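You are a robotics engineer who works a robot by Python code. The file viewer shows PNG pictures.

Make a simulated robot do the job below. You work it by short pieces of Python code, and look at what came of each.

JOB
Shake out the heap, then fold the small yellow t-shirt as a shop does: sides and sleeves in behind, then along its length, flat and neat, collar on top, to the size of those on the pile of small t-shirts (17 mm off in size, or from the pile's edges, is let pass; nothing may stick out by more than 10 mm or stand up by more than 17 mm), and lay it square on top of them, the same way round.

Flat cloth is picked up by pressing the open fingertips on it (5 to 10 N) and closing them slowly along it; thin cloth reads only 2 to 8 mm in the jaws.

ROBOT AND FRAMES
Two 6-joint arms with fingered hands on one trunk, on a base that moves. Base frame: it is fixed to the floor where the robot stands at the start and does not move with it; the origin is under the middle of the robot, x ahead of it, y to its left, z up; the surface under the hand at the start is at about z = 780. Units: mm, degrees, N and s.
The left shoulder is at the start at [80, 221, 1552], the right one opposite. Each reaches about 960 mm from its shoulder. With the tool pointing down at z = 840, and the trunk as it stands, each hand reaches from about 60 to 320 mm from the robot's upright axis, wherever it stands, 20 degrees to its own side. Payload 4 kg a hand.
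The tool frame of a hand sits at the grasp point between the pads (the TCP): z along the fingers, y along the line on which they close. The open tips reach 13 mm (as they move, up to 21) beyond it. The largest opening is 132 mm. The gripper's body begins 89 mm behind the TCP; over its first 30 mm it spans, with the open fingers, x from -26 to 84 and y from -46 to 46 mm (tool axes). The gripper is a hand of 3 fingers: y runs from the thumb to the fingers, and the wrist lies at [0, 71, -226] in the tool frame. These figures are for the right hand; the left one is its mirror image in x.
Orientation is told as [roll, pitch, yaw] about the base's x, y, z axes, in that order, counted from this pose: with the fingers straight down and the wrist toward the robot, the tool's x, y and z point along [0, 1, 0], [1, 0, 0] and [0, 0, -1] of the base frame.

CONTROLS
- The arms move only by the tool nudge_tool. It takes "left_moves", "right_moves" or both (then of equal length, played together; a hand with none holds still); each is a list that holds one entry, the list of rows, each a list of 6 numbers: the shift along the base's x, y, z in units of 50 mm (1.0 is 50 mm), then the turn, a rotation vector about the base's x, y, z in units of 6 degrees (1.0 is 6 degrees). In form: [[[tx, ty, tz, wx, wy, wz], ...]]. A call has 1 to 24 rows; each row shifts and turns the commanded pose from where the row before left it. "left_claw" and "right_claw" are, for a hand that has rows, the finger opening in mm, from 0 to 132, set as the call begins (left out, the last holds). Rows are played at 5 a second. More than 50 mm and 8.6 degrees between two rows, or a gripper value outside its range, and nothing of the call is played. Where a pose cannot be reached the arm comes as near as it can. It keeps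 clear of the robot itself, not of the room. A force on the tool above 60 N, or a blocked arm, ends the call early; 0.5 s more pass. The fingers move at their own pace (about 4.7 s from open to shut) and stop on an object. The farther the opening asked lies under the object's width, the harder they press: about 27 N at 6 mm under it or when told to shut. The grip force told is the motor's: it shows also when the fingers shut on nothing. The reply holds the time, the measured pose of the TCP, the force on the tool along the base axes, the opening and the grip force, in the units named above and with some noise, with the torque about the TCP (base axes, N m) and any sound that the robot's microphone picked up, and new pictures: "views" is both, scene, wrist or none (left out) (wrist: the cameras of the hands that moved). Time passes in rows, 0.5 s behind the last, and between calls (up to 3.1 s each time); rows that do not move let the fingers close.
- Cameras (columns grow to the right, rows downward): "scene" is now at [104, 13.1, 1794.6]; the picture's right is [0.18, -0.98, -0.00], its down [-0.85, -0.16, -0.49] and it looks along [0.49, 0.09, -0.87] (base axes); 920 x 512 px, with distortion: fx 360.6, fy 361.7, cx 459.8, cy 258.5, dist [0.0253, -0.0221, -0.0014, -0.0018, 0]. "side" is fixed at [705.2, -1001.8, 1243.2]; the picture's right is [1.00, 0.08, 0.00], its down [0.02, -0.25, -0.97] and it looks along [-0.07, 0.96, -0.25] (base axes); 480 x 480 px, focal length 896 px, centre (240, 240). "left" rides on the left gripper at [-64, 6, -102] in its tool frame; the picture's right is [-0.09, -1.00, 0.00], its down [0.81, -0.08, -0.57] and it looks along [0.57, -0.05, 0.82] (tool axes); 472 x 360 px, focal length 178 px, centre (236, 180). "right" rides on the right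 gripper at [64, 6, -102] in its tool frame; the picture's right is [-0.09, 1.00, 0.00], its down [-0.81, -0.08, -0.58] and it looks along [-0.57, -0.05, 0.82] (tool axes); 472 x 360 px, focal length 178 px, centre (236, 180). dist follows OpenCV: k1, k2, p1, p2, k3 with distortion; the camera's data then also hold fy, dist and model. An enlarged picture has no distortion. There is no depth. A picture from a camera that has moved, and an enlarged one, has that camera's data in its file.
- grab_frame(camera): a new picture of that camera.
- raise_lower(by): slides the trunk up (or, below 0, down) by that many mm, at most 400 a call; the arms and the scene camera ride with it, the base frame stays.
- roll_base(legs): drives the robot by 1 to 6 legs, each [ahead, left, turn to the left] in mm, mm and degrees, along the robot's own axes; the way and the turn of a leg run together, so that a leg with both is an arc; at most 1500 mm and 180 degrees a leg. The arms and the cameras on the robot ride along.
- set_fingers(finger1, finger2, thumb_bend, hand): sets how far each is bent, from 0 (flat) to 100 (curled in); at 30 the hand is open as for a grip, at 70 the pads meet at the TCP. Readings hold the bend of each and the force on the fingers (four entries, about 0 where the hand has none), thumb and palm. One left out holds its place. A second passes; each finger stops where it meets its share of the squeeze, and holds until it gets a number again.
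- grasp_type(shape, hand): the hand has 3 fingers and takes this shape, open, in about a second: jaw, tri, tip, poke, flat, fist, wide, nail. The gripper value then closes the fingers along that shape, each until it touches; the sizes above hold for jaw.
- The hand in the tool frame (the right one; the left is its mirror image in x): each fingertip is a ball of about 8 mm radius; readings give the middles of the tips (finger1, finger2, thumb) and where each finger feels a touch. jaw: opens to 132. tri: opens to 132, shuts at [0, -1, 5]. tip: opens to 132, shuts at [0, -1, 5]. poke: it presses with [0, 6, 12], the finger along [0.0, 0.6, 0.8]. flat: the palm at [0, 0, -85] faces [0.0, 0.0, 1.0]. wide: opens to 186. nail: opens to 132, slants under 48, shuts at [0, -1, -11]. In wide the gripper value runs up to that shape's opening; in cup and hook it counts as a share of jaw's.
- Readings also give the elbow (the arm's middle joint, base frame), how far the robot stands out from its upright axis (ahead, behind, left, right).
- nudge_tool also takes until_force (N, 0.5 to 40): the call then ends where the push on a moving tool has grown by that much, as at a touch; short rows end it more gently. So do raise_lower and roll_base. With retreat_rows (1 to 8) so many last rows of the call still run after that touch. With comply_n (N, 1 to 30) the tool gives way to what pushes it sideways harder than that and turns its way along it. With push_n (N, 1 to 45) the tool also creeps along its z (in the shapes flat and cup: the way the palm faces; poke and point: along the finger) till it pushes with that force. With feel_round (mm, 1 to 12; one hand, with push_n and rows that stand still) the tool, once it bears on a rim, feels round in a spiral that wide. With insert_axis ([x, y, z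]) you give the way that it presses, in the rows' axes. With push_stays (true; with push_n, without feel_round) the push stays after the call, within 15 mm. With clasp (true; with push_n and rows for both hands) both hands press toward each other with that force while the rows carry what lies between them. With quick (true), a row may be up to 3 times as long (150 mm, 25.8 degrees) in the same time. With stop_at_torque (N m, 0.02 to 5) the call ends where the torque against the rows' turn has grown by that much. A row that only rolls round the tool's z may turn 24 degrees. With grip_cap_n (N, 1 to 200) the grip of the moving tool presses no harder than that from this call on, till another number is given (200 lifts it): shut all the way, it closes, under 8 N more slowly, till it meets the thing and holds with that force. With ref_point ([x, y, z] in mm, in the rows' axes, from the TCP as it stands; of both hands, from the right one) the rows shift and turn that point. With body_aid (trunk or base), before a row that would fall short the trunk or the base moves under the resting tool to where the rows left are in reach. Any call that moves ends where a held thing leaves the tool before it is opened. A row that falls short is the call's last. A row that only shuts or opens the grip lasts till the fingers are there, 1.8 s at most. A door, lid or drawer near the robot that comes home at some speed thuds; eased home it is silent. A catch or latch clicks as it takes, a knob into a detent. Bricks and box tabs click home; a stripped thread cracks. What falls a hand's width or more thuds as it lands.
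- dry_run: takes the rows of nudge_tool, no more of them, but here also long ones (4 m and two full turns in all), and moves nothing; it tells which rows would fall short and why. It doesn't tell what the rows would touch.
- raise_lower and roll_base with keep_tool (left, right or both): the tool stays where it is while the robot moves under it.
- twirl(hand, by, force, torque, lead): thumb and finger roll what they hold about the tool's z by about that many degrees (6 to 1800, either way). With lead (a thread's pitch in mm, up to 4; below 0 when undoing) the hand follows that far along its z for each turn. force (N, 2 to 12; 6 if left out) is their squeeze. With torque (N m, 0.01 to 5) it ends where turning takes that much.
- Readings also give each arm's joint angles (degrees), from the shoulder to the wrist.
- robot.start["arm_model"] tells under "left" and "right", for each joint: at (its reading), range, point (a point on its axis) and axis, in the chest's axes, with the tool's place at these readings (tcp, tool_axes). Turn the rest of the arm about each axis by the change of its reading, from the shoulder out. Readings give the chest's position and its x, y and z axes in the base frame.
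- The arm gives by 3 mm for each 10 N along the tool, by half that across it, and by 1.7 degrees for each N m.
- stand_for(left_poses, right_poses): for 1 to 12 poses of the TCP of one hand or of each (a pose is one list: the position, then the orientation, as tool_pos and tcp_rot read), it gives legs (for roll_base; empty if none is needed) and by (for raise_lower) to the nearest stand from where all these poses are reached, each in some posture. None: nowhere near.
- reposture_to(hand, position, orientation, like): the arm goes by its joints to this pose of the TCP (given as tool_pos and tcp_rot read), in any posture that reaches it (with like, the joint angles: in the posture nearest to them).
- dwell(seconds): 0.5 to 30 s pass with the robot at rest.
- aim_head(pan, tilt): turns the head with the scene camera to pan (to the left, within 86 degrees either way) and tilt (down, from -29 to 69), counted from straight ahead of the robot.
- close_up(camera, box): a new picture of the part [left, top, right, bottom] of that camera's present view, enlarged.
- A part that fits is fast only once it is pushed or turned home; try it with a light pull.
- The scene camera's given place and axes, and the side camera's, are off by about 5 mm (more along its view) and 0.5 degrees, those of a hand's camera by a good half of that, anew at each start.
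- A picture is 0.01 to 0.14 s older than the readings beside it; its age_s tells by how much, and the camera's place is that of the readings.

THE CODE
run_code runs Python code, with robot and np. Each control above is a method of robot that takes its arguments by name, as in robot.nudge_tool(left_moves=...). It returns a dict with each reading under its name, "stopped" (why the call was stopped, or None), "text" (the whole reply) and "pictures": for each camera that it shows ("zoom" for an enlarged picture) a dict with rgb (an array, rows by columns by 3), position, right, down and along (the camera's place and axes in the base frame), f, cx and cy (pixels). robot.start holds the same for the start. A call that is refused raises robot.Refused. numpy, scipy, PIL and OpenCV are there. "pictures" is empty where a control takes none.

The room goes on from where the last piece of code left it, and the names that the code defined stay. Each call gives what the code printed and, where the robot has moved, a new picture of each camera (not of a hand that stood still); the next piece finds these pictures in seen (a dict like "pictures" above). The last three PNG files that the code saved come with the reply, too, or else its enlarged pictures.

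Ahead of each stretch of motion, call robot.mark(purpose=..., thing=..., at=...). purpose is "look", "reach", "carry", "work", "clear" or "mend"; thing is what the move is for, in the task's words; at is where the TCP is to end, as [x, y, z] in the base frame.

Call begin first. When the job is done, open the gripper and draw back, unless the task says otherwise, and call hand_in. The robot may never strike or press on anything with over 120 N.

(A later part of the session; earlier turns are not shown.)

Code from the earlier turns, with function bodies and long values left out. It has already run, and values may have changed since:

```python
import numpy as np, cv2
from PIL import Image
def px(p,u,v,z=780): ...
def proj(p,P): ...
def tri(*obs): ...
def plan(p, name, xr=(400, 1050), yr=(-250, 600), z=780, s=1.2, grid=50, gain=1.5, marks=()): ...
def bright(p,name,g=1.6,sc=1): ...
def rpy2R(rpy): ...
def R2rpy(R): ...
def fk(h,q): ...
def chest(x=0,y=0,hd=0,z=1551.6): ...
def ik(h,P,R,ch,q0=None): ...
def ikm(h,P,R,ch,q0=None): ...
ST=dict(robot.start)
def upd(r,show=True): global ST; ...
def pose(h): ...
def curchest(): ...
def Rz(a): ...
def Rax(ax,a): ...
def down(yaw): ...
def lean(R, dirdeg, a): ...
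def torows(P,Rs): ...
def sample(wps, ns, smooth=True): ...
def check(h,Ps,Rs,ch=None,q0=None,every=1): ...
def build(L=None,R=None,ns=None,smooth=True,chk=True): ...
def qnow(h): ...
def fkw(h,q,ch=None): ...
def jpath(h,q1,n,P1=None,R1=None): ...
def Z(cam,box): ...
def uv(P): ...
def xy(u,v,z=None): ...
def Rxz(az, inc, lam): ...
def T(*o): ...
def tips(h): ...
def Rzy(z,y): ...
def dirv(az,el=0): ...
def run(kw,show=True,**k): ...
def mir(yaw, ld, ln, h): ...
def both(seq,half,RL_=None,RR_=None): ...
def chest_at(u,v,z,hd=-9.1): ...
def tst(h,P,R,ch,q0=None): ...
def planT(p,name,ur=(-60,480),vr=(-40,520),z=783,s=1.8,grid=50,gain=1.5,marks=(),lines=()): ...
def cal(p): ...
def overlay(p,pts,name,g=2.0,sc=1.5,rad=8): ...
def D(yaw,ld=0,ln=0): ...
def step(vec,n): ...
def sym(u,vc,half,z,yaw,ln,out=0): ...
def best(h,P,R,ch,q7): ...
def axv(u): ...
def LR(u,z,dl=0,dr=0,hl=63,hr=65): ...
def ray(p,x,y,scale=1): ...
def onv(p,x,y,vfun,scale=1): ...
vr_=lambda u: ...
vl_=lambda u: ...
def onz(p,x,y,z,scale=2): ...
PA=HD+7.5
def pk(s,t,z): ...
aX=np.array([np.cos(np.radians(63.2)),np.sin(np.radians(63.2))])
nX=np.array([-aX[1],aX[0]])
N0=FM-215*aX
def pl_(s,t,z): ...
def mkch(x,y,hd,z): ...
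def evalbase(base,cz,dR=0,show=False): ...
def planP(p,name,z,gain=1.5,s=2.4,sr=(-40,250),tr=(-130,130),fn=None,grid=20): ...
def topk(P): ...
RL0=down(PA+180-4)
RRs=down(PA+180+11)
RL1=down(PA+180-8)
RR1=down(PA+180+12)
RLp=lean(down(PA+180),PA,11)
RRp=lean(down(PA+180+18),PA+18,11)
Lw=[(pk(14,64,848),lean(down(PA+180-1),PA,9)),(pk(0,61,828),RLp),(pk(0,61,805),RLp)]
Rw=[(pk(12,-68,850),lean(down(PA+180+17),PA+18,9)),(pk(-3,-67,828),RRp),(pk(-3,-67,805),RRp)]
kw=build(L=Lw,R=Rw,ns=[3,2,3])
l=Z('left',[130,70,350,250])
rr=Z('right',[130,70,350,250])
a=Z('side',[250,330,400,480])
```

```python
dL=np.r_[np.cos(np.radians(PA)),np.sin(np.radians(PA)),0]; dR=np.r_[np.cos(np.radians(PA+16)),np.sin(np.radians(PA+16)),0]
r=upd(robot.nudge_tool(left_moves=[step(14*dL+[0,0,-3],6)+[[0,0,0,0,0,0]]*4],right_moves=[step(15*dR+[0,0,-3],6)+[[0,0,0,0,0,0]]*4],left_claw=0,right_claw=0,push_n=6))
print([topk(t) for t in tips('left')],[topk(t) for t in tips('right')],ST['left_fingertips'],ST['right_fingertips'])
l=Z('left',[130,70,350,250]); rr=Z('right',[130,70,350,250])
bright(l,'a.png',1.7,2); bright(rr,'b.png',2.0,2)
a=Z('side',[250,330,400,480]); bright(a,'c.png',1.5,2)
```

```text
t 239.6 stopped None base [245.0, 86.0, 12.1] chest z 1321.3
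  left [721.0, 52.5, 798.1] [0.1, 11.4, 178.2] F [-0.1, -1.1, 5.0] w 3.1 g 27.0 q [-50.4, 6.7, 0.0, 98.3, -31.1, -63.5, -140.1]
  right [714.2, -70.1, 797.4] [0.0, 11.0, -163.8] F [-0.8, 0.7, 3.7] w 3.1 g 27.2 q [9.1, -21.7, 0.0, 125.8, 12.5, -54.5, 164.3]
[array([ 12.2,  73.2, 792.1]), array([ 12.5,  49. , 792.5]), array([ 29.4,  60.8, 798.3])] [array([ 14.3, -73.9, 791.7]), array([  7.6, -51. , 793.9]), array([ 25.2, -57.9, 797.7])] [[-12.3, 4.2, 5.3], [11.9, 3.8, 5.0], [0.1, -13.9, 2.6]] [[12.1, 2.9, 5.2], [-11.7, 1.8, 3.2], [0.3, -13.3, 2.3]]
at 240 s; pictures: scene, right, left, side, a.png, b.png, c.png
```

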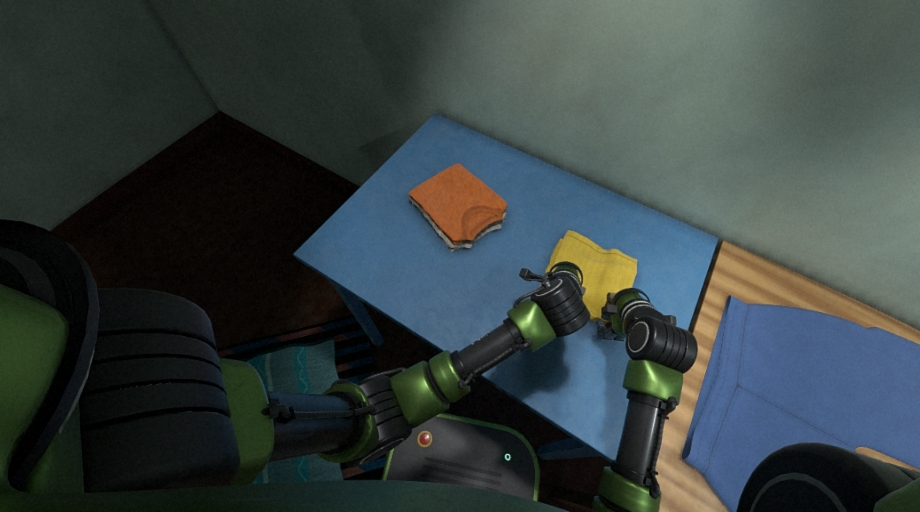

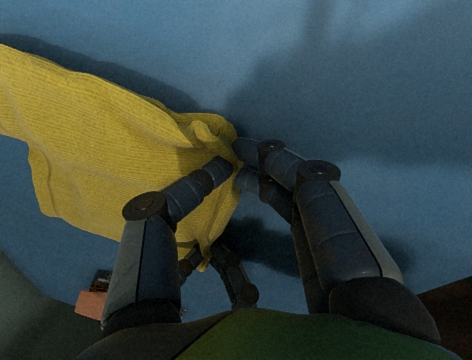

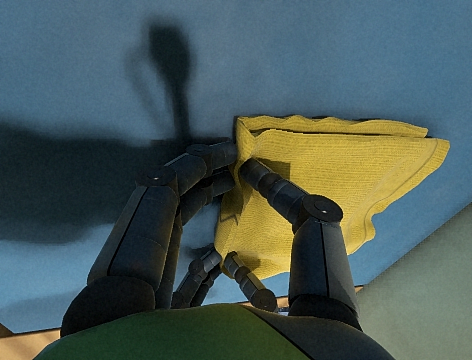

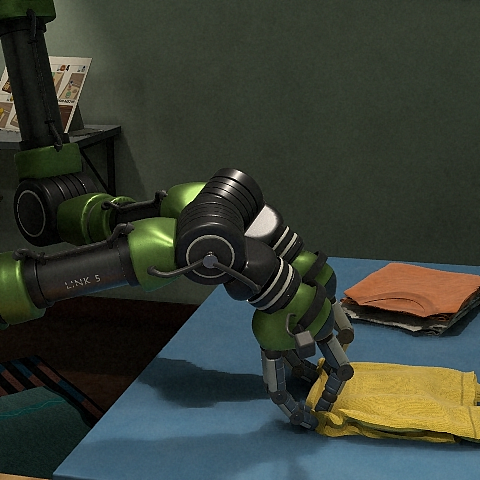

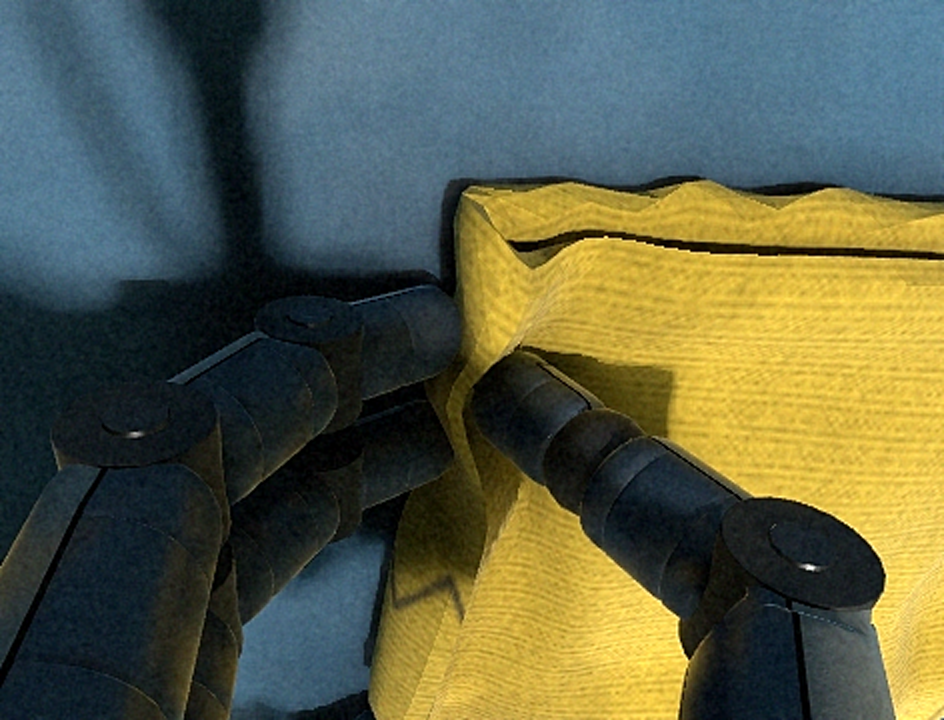

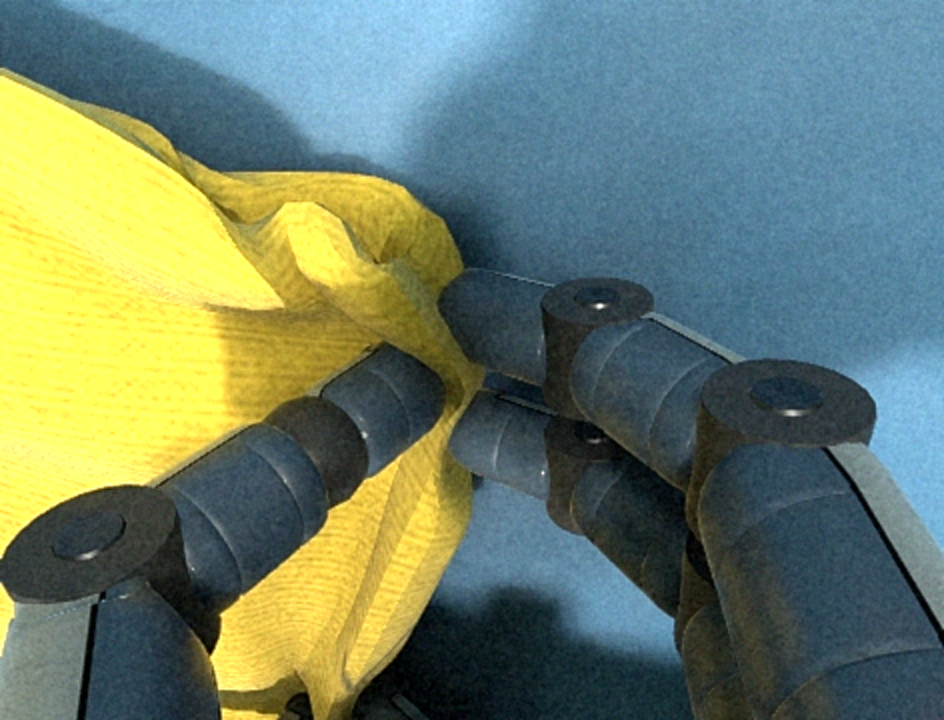

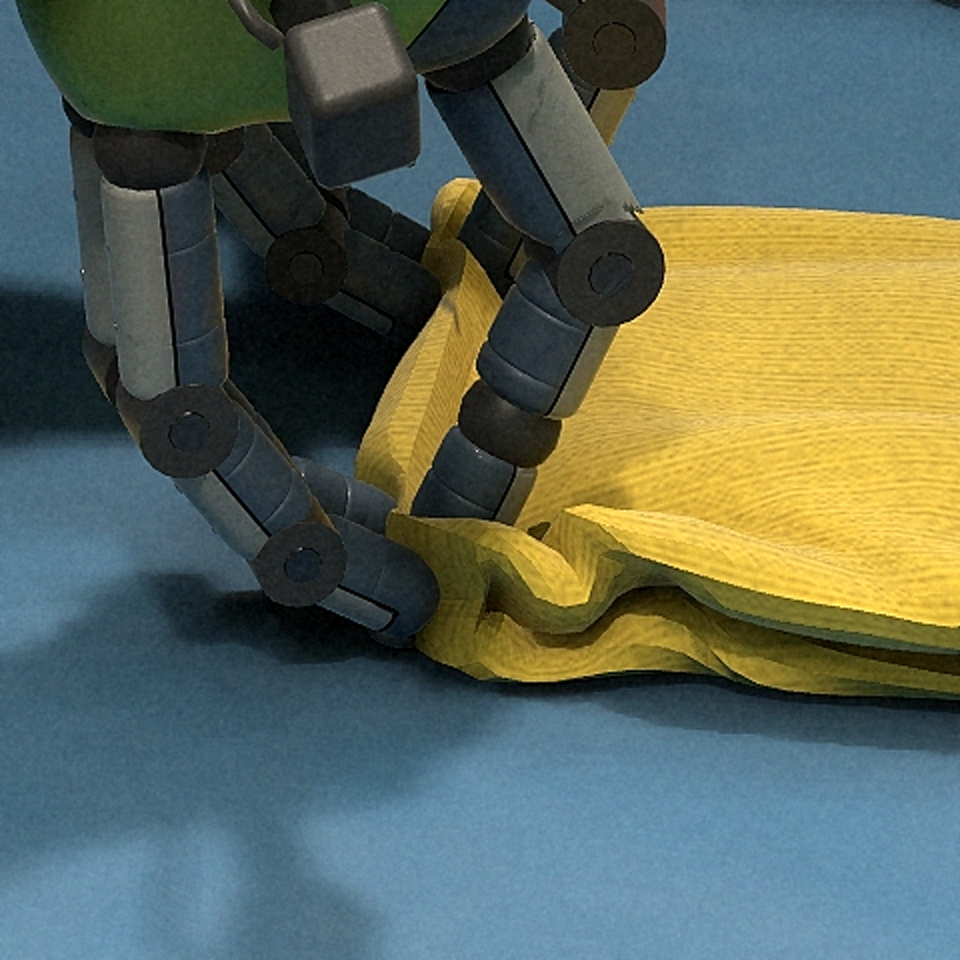

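```python
def pair(C,psi,z,ln,dR=0,hl=60.5,hr=62):
    e=np.array([np.cos(np.radians(psi)),np.sin(np.radians(psi))]); n=np.array([-e[1],e[0]])
    C=np.array(C,float)[:2]
    return (np.r_[C+hl*n,z],lean(down(psi+180),psi,ln)),(np.r_[C-hr*n,z],lean(down(psi+180+dR),psi+0.5*dR,ln))
for b in [(285,108,28),(290,112,30),(280,120,27)]:
    ch=mkch(*b,1321); print(b)
    for s,z,ln in [(-35,1045,16),(0,1010,14),(90,930,3),(185,848,-10),(185,848,-15),(245,840,13)]:
        A,B=pair(pl_(s,0,0),63.2,z,ln)
        print('  ',s,best('left',*A,ch,-130),best('right',*B,ch,150))
b1=np.array([288,110,29.]); b0=np.array(ST['robot x, y, heading']); dth=b1[2]-b0[2]
R2=lambda a:np.array([[np.cos(np.radians(a)),-np.sin(np.radians(a))],[np.sin(np.radians(a)),np.cos(np.radians(a))]])
Pm=R2(-dth)@(pl_(-40,0,0)[:2]-b1[:2])+b0[:2]; print(Pm,topk(np.r_[Pm,0]),63.2-dth)
W=[pair(pk(22,0,0),PA,830,11,18),pair(pk(42,0,0),PA,895,12,18),pair(pk(80,0,0),PA,970,13,19),pair(pk(105,0,0),PA+2,1035,14,17),pair((pk(105,0,0)[:2]+Pm)/2,PA+22,1052,15,6),pair(Pm,63.2-dth,1050,16,0)]
kw=build(L=[w[0] for w in W],R=[w[1] for w in W],ns=[3,3,4,4,4,6])
print(robot.dry_run(**kw)['text'])
```

```text
(285, 108, 28)
   -35 ([-52, 32, 104, -63, -112, -131], 0.0) ([7, 19, 127, 34, -97, 158], 0.0)
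   0 ([-47, 29, 102, -57, -108, -129], 0.0) ([3, 19, 120, 30, -92, 156], 0.0)
   90 ([-33, 29, 91, -40, -99, -125], 0.0) ([-6, 27, 94, 20, -83, 155], 0.0)
   185 ([-20, 38, 64, -24, -84, -126], 0.0) ([-12, 49, 44, 13, -65, 154], 0.0)
   185 ([-18, 40, 60, -20, -85, -127], 0.0) ([-13, 55, 32, 10, -64, 155], 0.0)
   245 ([-22, 34, 64, -46, -70, -117], 0.0) ([-11, 42, 49, 28, -45, 144], 0.0)
(290, 112, 30)
   -35 ([-54, 32, 103, -63, -112, -131], 0.0) ([10, 17, 130, 35, -98, 158], 0.0)
   0 ([-49, 30, 101, -57, -108, -128], 0.0) ([6, 17, 123, 31, -93, 156], 0.0)
   90 ([-35, 30, 90, -40, -98, -125], 0.0) ([-3, 25, 97, 20, -84, 155], 0.0)
   185 ([-22, 38, 63, -24, -84, -126], 0.0) ([-10, 45, 51, 12, -69, 155], 0.0)
   185 ([-21, 41, 59, -20, -85, -127], 0.0) ([-11, 50, 42, 10, -69, 156], 0.0)
   245 ([-25, 35, 63, -46, -70, -117], 0.0) ([-9, 39, 56, 27, -47, 146], 0.0)
(280, 120, 27)
   -35 ([-52, 32, 103, -64, -113, -130], 0.0) ([8, 19, 127, 36, -98, 157], 0.0)
   0 ([-48, 30, 101, -58, -109, -128], 0.0) ([4, 19, 119, 32, -92, 155], 0.0)
   90 ([-33, 30, 90, -40, -99, -124], 0.0) ([-5, 28, 93, 21, -83, 154], 0.0)
   185 ([-20, 38, 64, -25, -85, -125], 0.0) ([-12, 49, 44, 13, -66, 153], 0.0)
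   185 ([-19, 40, 60, -20, -86, -126], 0.0) ([-13, 55, 31, 11, -64, 154], 0.0)
   245 ([-23, 34, 64, -46, -71, -116], 0.0) ([-11, 42, 49, 29, -45, 143], 0.0)
[777.6  38. ] [72.2 48.2  0. ] 46.300000000000004
left rows 24 max step 25 mm 5.0 deg ikerr 0.0 qend [ -54.   33.  104.  -63. -113. -132.]
right rows 24 max step 25 mm 3.4 deg ikerr 0.0 qend [ 10.  18. 129.  35. -99. 158.]
every row is in reach
left fingertips at the last pose, as now bent (base frame): [[724.0, 86.0, 1041.0], [742.0, 70.0, 1042.0], [744.0, 90.0, 1048.0]]
right fingertips at the last pose, as now bent (base frame): [[830.0, -15.0, 1043.0], [814.0, 2.0, 1044.0], [832.0, 3.0, 1050.0]]
at 240 s; pictures: scene, side
```

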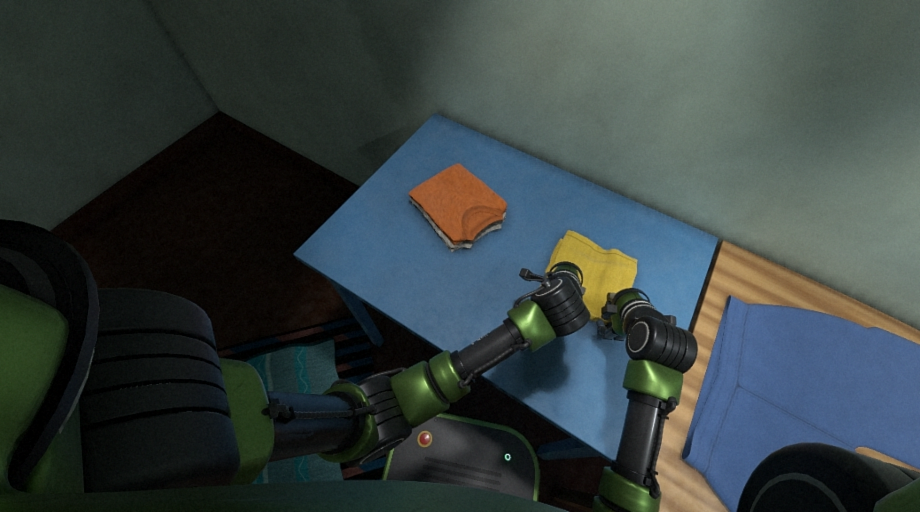

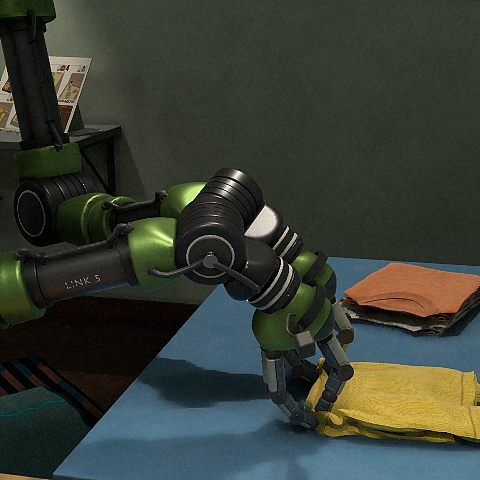

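```python
robot.mark(purpose='carry',thing='folded yellow t-shirt to the pile',at=[float(x) for x in pl_(185,0,848)])
W=[pair(pk(21,0,0),PA,828,11,18),pair(pk(36,0,0),PA,885,12,18),pair(pk(62,0,0),PA,940,13,19)]
kw=build(L=[w[0] for w in W],R=[w[1] for w in W],ns=[3,3,3])
r=run(kw)
print(ST['left_fingertips'],ST['right_fingertips'])
a=Z('side',[240,230,480,470]); bright(a,'a.png',1.5,2)
l=robot.grab_frame(camera='left')['pictures']['left']; bright(l,'b.png',1.5,2)
```

```text
left rows 9 max step 21 mm 0.3 deg ikerr 0.0 qend [ -47.   19.  106.  -26.  -78. -153.]
right rows 9 max step 21 mm 0.6 deg ikerr 0.0 qend [  9.  -5. 137.  10. -80. 168.]
t 242.0 stopped None base [245.0, 86.0, 12.1] chest z 1321.3
  left [767.3, 50.3, 937.6] [-0.2, 12.3, 178.1] F [-0.5, -1.0, -1.4] w 2.7 g 27.1 q [-47.5, 18.5, 0.0, 106.7, -26.4, -79.1, -152.9]
  right [764.5, -72.7, 938.2] [2.0, 12.7, -162.6] F [0.0, 0.1, -0.8] w 2.7 g 27.0 q [9.3, -6.1, 0.0, 137.8, 10.0, -79.6, 168.0]
[[-12.3, 4.2, 5.3], [11.9, 3.8, 5.0], [-0.6, -13.1, 2.8]] [[12.1, 2.9, 5.2], [-11.7, 1.8, 3.2], [0.1, -11.8, 2.8]]
at 242 s; pictures: scene, right, left, side, a.png, b.png
```

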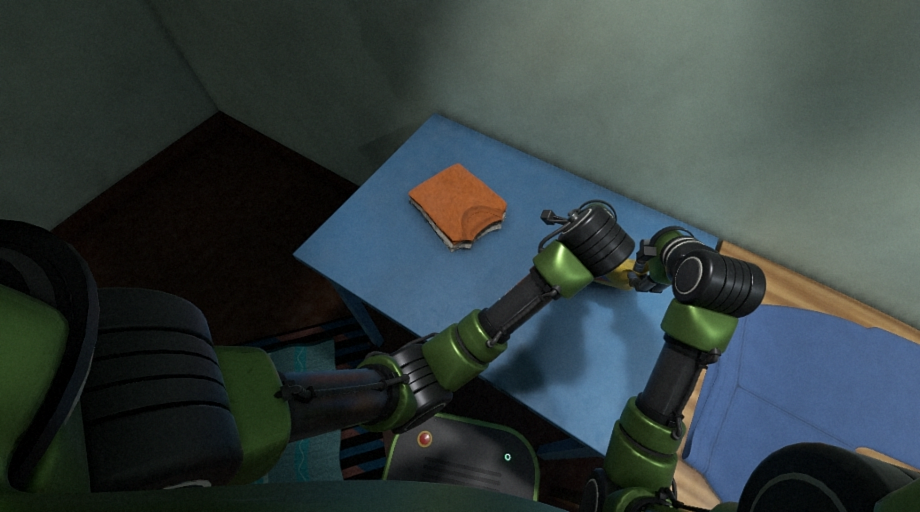

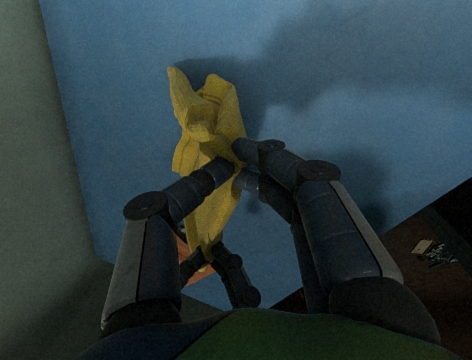

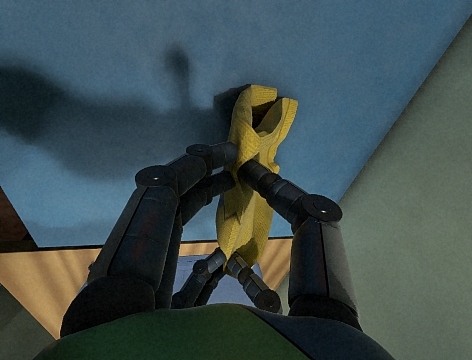

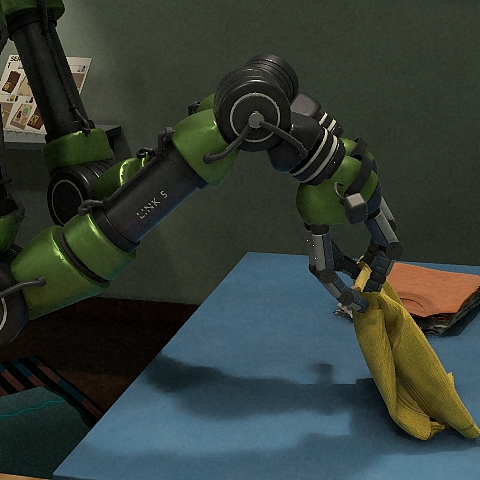

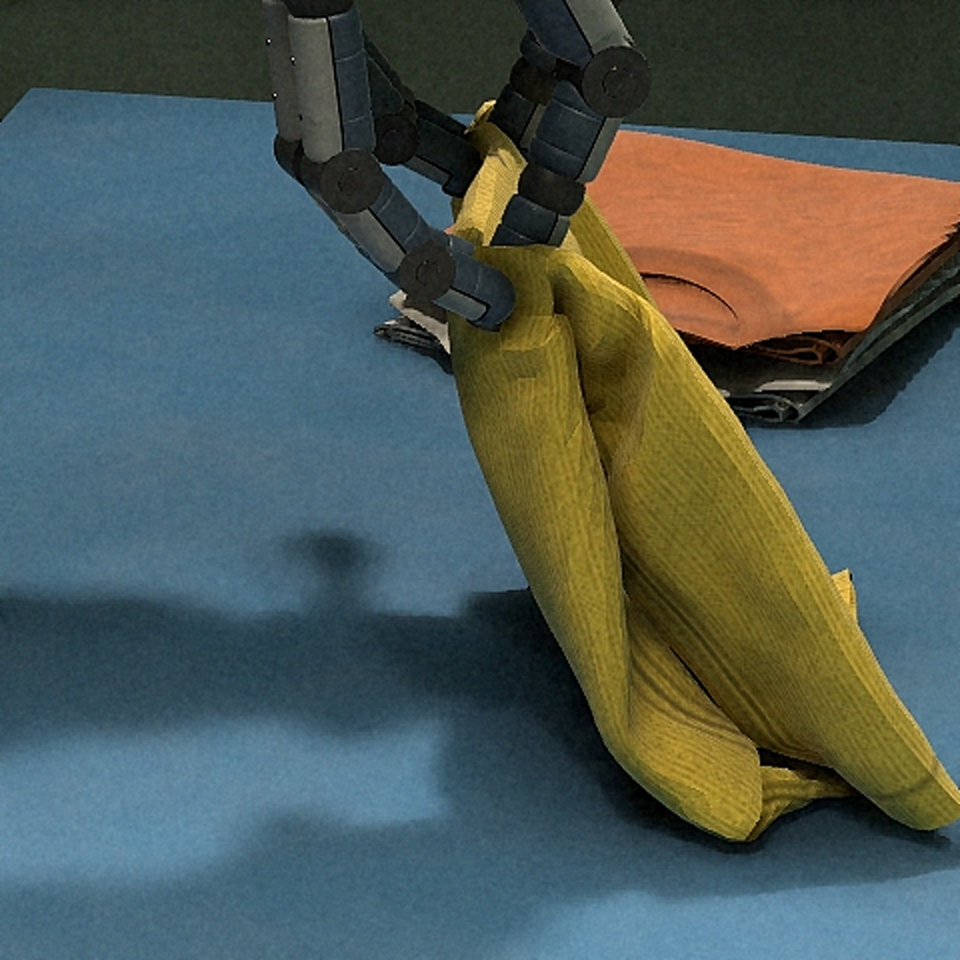

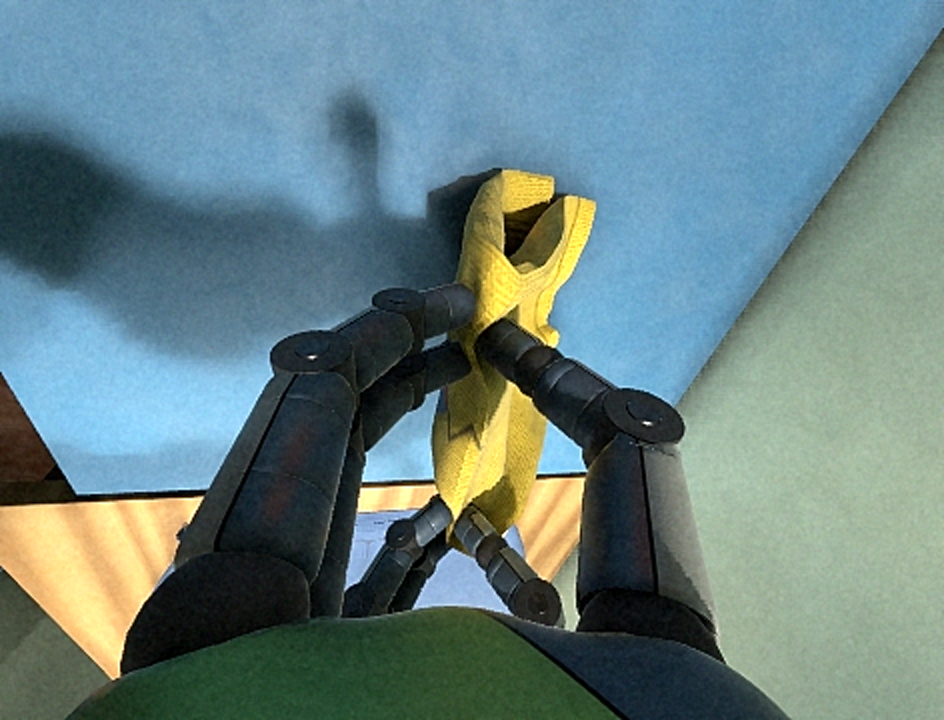

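```python
W=[pair(pk(84,0,0),PA,985,13,19),pair(pk(102,0,0),PA+2,1035,14,17),pair((pk(102,0,0)[:2]+Pm)/2,PA+22,1052,15,6),pair(Pm,63.2-dth,1050,16,0)]
kw=build(L=[w[0] for w in W],R=[w[1] for w in W],ns=[3,4,5,6])
r=run(kw)
a=Z('side',[240,120,480,440]); bright(a,'a.png',1.5,2)
d=R2(-b0[2])@(b1[:2]-b0[:2]); leg=R2(-dth/2)@d/np.sinc(dth/2/180); print(leg,dth)
if r['stopped'] is None:
    r=upd(robot.roll_base(legs=[[float(leg[0]),float(leg[1]),float(dth)]]))
    print(r['text'][-200:])
    a=Z('side',[240,120,480,400]); bright(a,'b.png',1.5,2)
```

```text
left rows 18 max step 19 mm 4.4 deg ikerr 0.0 qend [ -54.   32.  104.  -64. -113. -132.]
right rows 18 max step 18 mm 3.4 deg ikerr 0.0 qend [  9.  18. 130.  35. -99. 158.]
t 246.3 stopped None base [245.0, 86.0, 12.1] chest z 1321.3
  left [734.7, 79.4, 1049.7] [-0.2, 16.5, -133.6] F [0.5, -0.8, -0.8] w 2.2 g 26.9 q [-54.5, 32.3, 0.0, 104.3, -64.9, -112.9, -131.9]
  right [822.9, -5.0, 1050.5] [0.0, 16.1, -133.7] F [-0.9, 0.0, -0.5] w 2.6 g 27.1 q [9.7, 17.9, 0.0, 130.9, 35.6, -99.5, 158.6]
[48.9  7.4] 16.9
t 249.3 stopped None base [289.2, 106.9, 28.9] chest z 1321.3
  left [757.2, 245.3, 1050.1] [0.0, 16.4, -116.7] F [0.5, -1.0, -1.2] w 2.0 g 26.4 q [-54.5, 32.3, 0.0, 104.5, -64.7, -112.9, -131.9]
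  right [865.9, 189.9, 1050.3] [-0.1, 16.2, -116.9] F [-0.8, 0.2, -0.7] w 2.6 g 27.2 q [9.8, 17.8, 0.0, 130.9, 35.6, -99.4, 158.6]
]
stands out: [590.0, 290.0, 320.0, 340.0]
chest position: [289.5, 107.9, 1321.3]
chest axes: [[0.8738, 0.4863, -0.002], [-0.4863, 0.8738, 0.0014], [0.0024, -0.0002, 1.0]]
head pan, tilt: [10.6, 60.2]
at 250 s; pictures: scene, right, left, side, a.png, b.png
```

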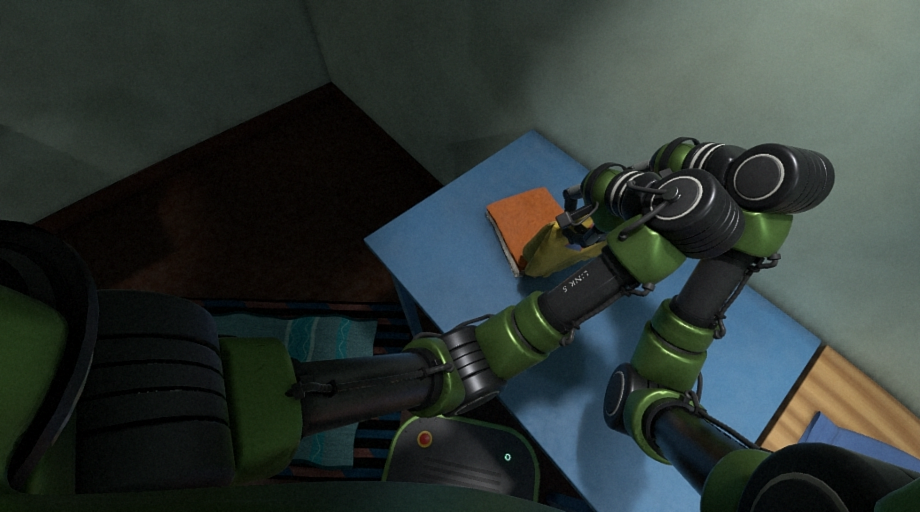

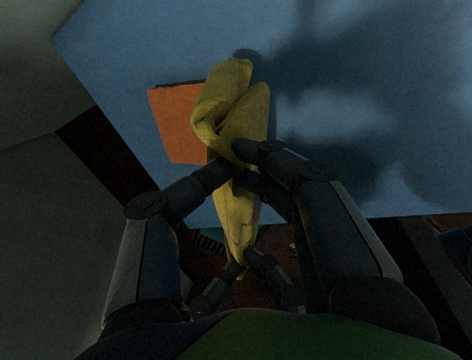

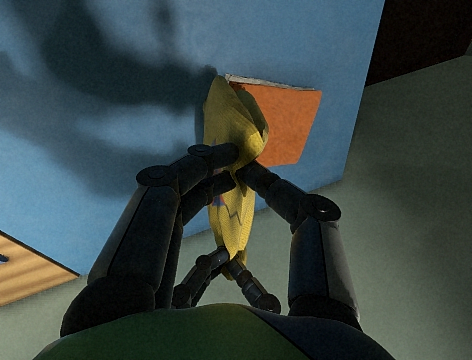

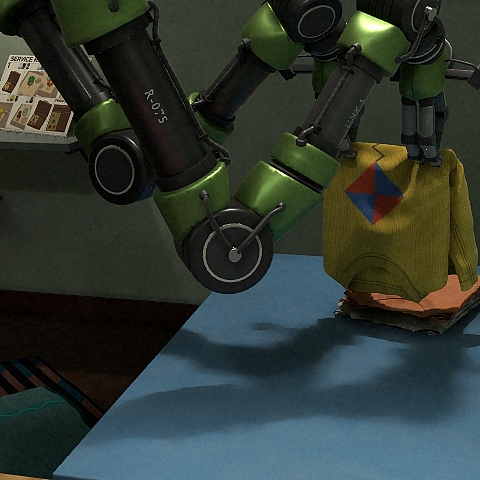

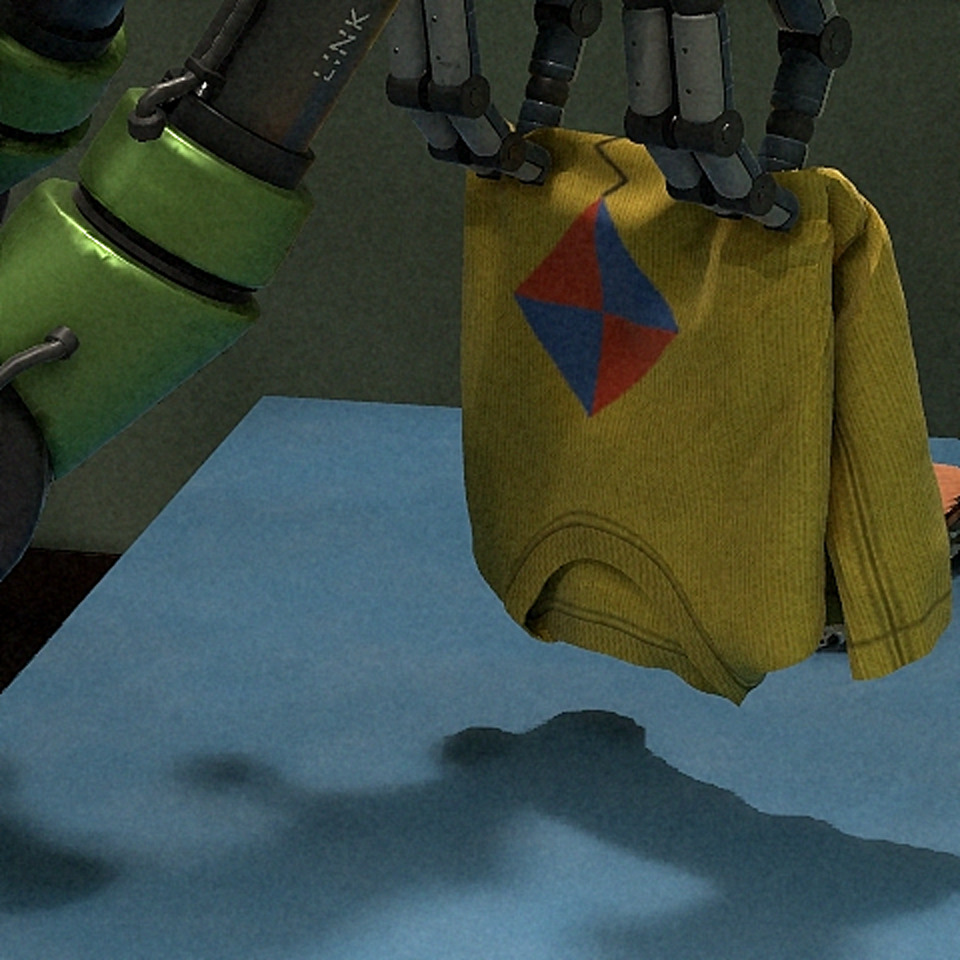

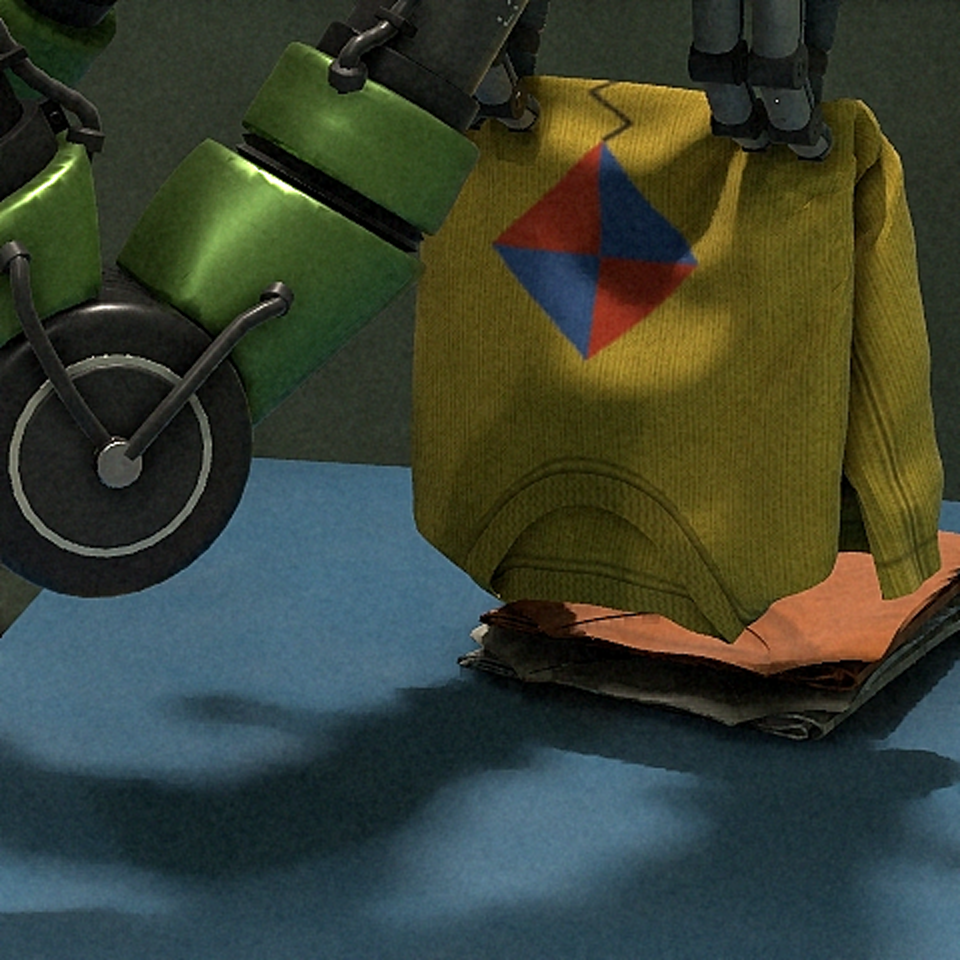

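```python
l=Z('left',[160,55,320,185]); rr=Z('right',[150,40,310,170])
Image.fromarray(np.hstack([np.clip(l['rgb']*1.8,0,255).astype(np.uint8),np.clip(rr['rgb']*2.3,0,255).astype(np.uint8)])).resize((1416,540),Image.LANCZOS).save('a.png')
sp=cal(Z('scene',[470,175,630,295])); bright(sp,'b.png',1.7,1)
a=Z('side',[380,140,480,340]); bright(a,'c.png',1.8,2)
def topl(P): return np.round([np.dot(P[:2]-N0,aX),np.dot(P[:2]-N0,nX),P[2]],1)
print(topl(pose('left')[0]),topl(pose('right')[0]),topl(np.array(l['position'])),topl(np.array(rr['position'])),topl(np.array(sp['position'])),topl(np.array(a['position'])))
```

```text
[ -40.9   60.4 1050.1] [ -41.4  -61.6 1050.3] [ -74.8  124.2 1146.1] [ -74.7 -125.5 1146.7] [-286.3  371.1 1564.5] [-1177.5  -455.5  1243.2]
at 251 s; pictures: a.png, b.png, c.png
```

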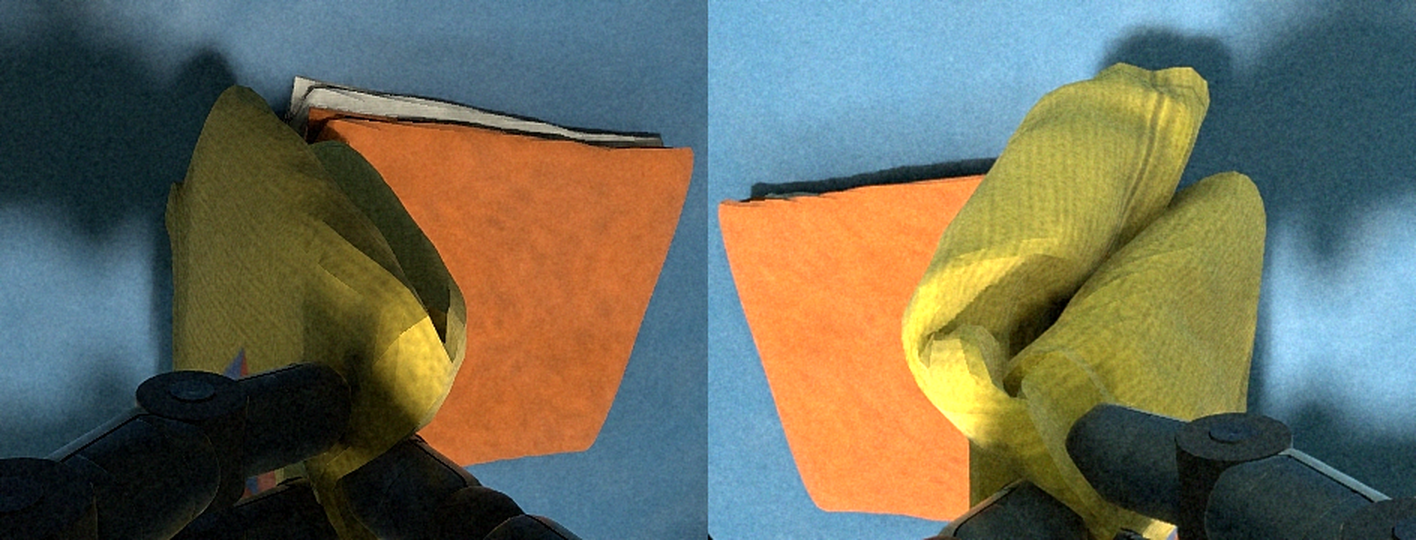

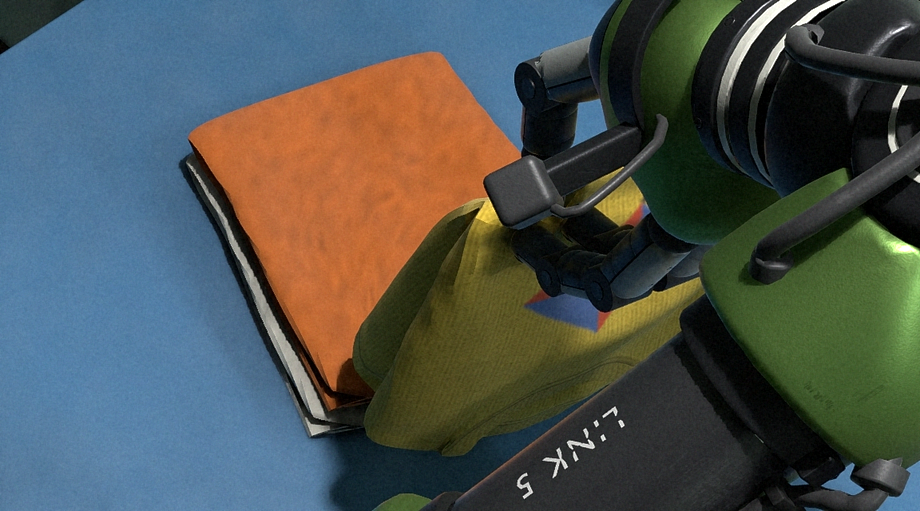

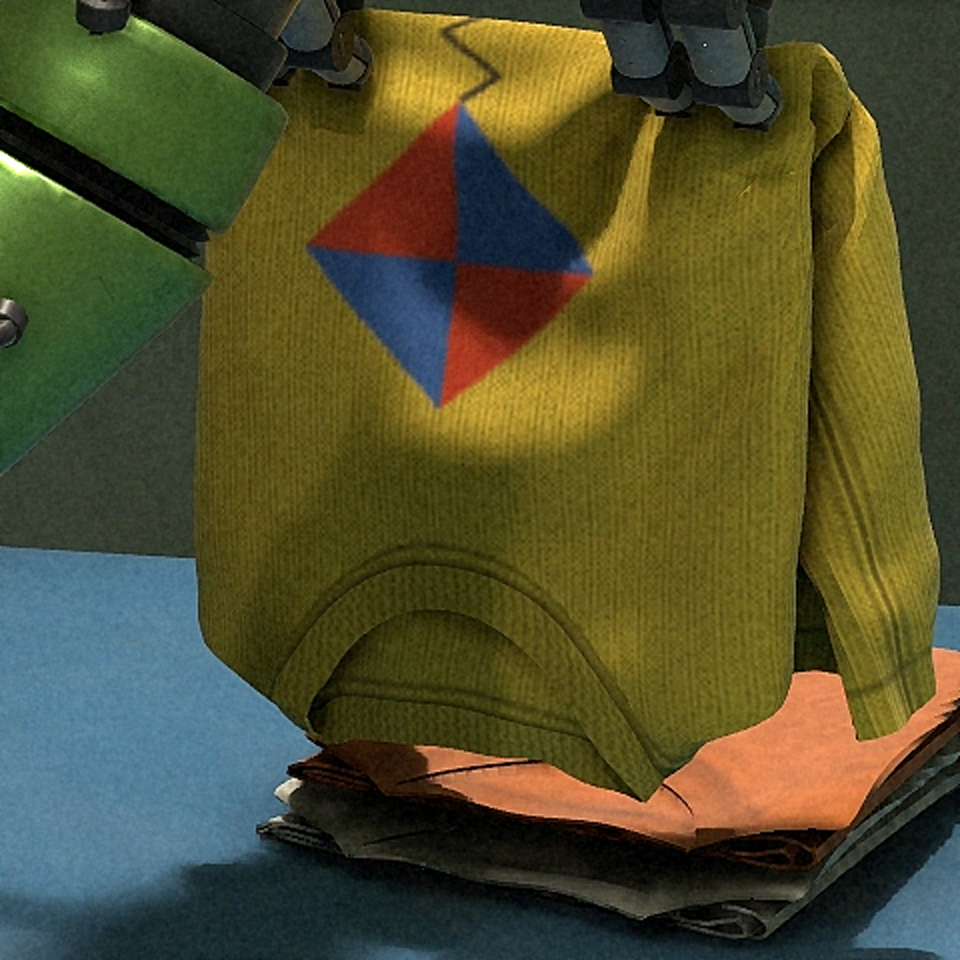

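```python
def tri(*obs):
    A=np.zeros((3,3));b=np.zeros(3);rs=[]
    for p,x,y,sc in obs:
        o,d=ray(p,x,y,sc); M=np.eye(3)-np.outer(d,d); A+=M;b+=M@o; rs.append((o,M))
    P=np.linalg.solve(A,b); return topl(P),[round(float(np.linalg.norm(M@(P-o))),1) for o,M in rs]
rr2=Z('right',[205,50,285,115]); bright(rr2,'a.png',2.4,2)
print('free corner',tri((a,860,740,2),(rr,1200-708,70,1.5)), tri((a,860,740,2),(rr,1207-708,90,1.5)))
print('tube bottom',tri((a,935,692,2),(rr,1115-708,65,1.5)))
print('R shoulder',tri((a,785,700,2),(rr,1240-708,175,1.5)))
print('L shoulder',tri((a,205,640,2),(l,237,87,1.5),(sp,370,440,1)))
print('L neck',tri((a,315,738,2),(l,170,185,1.5),(sp,447,455,1)))
print('L hem',tri((l,335,142,1.5),(sp,355,350,1)))
for n,(x,y) in dict(neckR=(648,800),hemc=(860,740),tube=(935,692),tubemid=(938,560),shR=(785,700)).items():
    o,d=ray(a,x,y,2); print(n,[topl(o+d*((s_-np.dot(o[:2]-N0,aX))/np.dot(d[:2],aX))) for s_ in (-60,-30,0,30)])
for n,(x,y) in dict(c1=(1200-708,70),c2=(1115-708,65),sh=(1240-708,175)).items():
    o,d=ray(rr,x,y,1.5); print(n,[topl(o+d*((z_-o[2])/d[2])) for z_ in (835,850,870,900)])
```

```text
free corner (array([ -31.8, -115. ,  865.8]), [5.5, 5.5]) (array([ -33.1, -112.4,  865.8]), [2.6, 2.6])
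tube bottom (array([  -5.4, -123.1,  874.5]), [1.0, 1.0])
R shoulder (array([-44.7, -91.4, 877.5]), [0.4, 0.4])
L shoulder (array([-25.7,  98.8, 860.1]), [0.8, 2.4, 2.2])
L neck (array([-43.3,  58.3, 839.3]), [4.7, 3.4, 1.4])
L hem (array([ 12.4,  85.6, 872.1]), [4.1, 4.1])
neckR [array([-60. , -57.8, 846.4]), array([-30. , -47.1, 835.7]), array([  0. , -36.5, 825.1]), array([ 30. , -25.8, 814.4])]
hemc [array([ -60. , -117.8,  874.4]), array([ -30. , -108.7,  864.5]), array([  0. , -99.7, 854.6]), array([ 30. , -90.6, 844.7])]
tube [array([ -60. , -137.6,  891.5]), array([ -30. , -129.1,  882.1]), array([  -0. , -120.6,  872.7]), array([  30. , -112. ,  863.2])]
tubemid [array([ -60. , -136. ,  928.7]), array([ -30. , -127.4,  920.3]), array([   0. , -118.8,  911.8]), array([  30. , -110.2,  903.4])]
shR [array([-60. , -95.9, 882.4]), array([-30. , -86.3, 872.7]), array([ -0. , -76.6, 863.1]), array([ 30. , -67. , 853.4])]
c1 [array([ -25.3, -119.7,  835. ]), array([ -27.6, -120. ,  850. ]), array([ -30.8, -120.3,  870. ]), array([ -35.6, -120.9,  900. ])]
c2 [array([   5.1, -123.9,  835. ]), array([   1.2, -123.9,  850. ]), array([  -3.9, -124.1,  870. ]), array([ -11.6, -124.2,  900. ])]
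sh [array([-39.8, -86.4, 835. ]), array([-41.5, -88.3, 850. ]), array([-43.7, -90.8, 870. ]), array([-47.1, -94.5, 900. ])]
at 251 s; pictures: a.png
```

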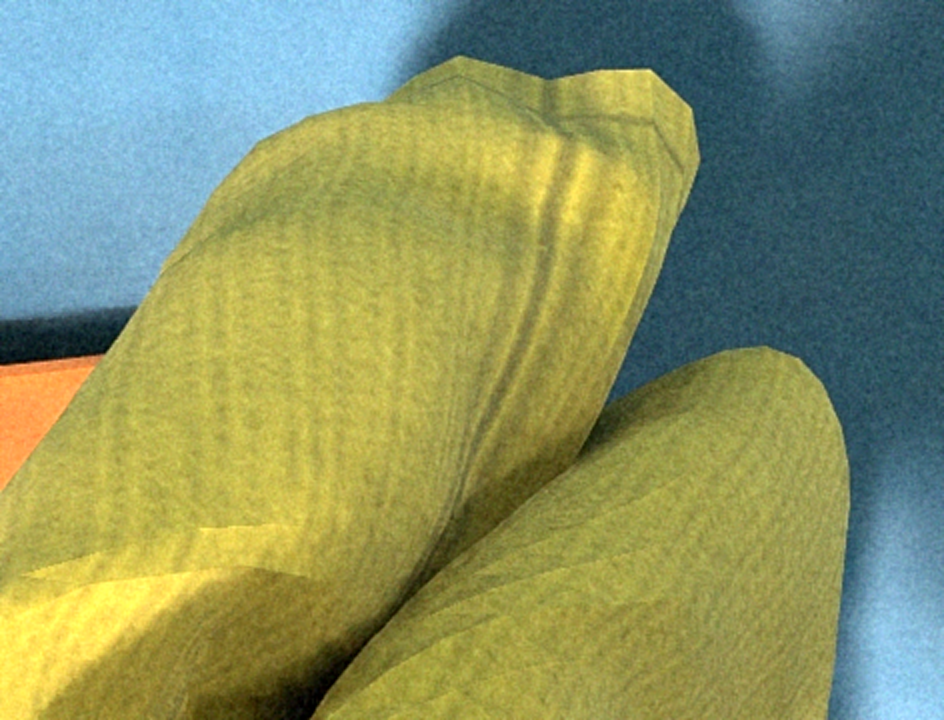

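```python
robot.mark(purpose='carry',thing='folded yellow t-shirt onto the pile',at=[float(x) for x in pl_(178,0,850)])
W=[pair(pl_(s_,0,0),63.2,z_,ln_,dl_) for s_,z_,ln_,dl_ in [(-8,1030,14,-3),(38,993,9,-6),(95,938,2,-8),(150,884,-6,-6),(176,852,-10,-2)]]
kw=build(L=[w[0] for w in W],R=[w[1] for w in W],ns=[3,4,4,4,4])
r=run(kw)
a=Z('side',[320,220,480,380]); bright(a,'c.png',1.8,2)
l=robot.grab_frame(camera='left')['pictures']['left']; rr=robot.grab_frame(camera='right')['pictures']['right']
Image.fromarray(np.hstack([np.clip(l['rgb']*1.6,0,255).astype(np.uint8),np.clip(rr['rgb']*2.1,0,255).astype(np.uint8)])).resize((1416,540),Image.LANCZOS).save('a.png')
sp=cal(Z('scene',[470,175,630,295])); planP(sp,'b.png',830,1.5,s=2.8,sr=(-50,260),tr=(-150,140),fn=pl_)
```

```text
left rows 19 max step 21 mm 2.0 deg ikerr 0.0 qend [ -22.   37.   66.  -24.  -86. -126.]
right rows 19 max step 21 mm 2.1 deg ikerr 0.0 qend [-11.  45.  53.  11. -69. 157.]
t 255.0 stopped None base [289.2, 106.9, 28.9] chest z 1321.3
  left [855.2, 439.6, 852.4] [0.0, -10.0, -116.9] F [-0.4, -1.4, 0.6] w 2.4 g 26.9 q [-22.2, 36.3, 0.0, 68.0, -24.7, -86.6, -126.1]
  right [964.0, 384.7, 851.9] [0.2, -9.9, -118.6] F [-1.3, -0.4, 0.7] w 2.7 g 26.8 q [-10.8, 43.0, 0.0, 55.9, 11.1, -70.7, 157.3]
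at 255 s; pictures: scene, right, left, side, c.png, a.png, b.png
```

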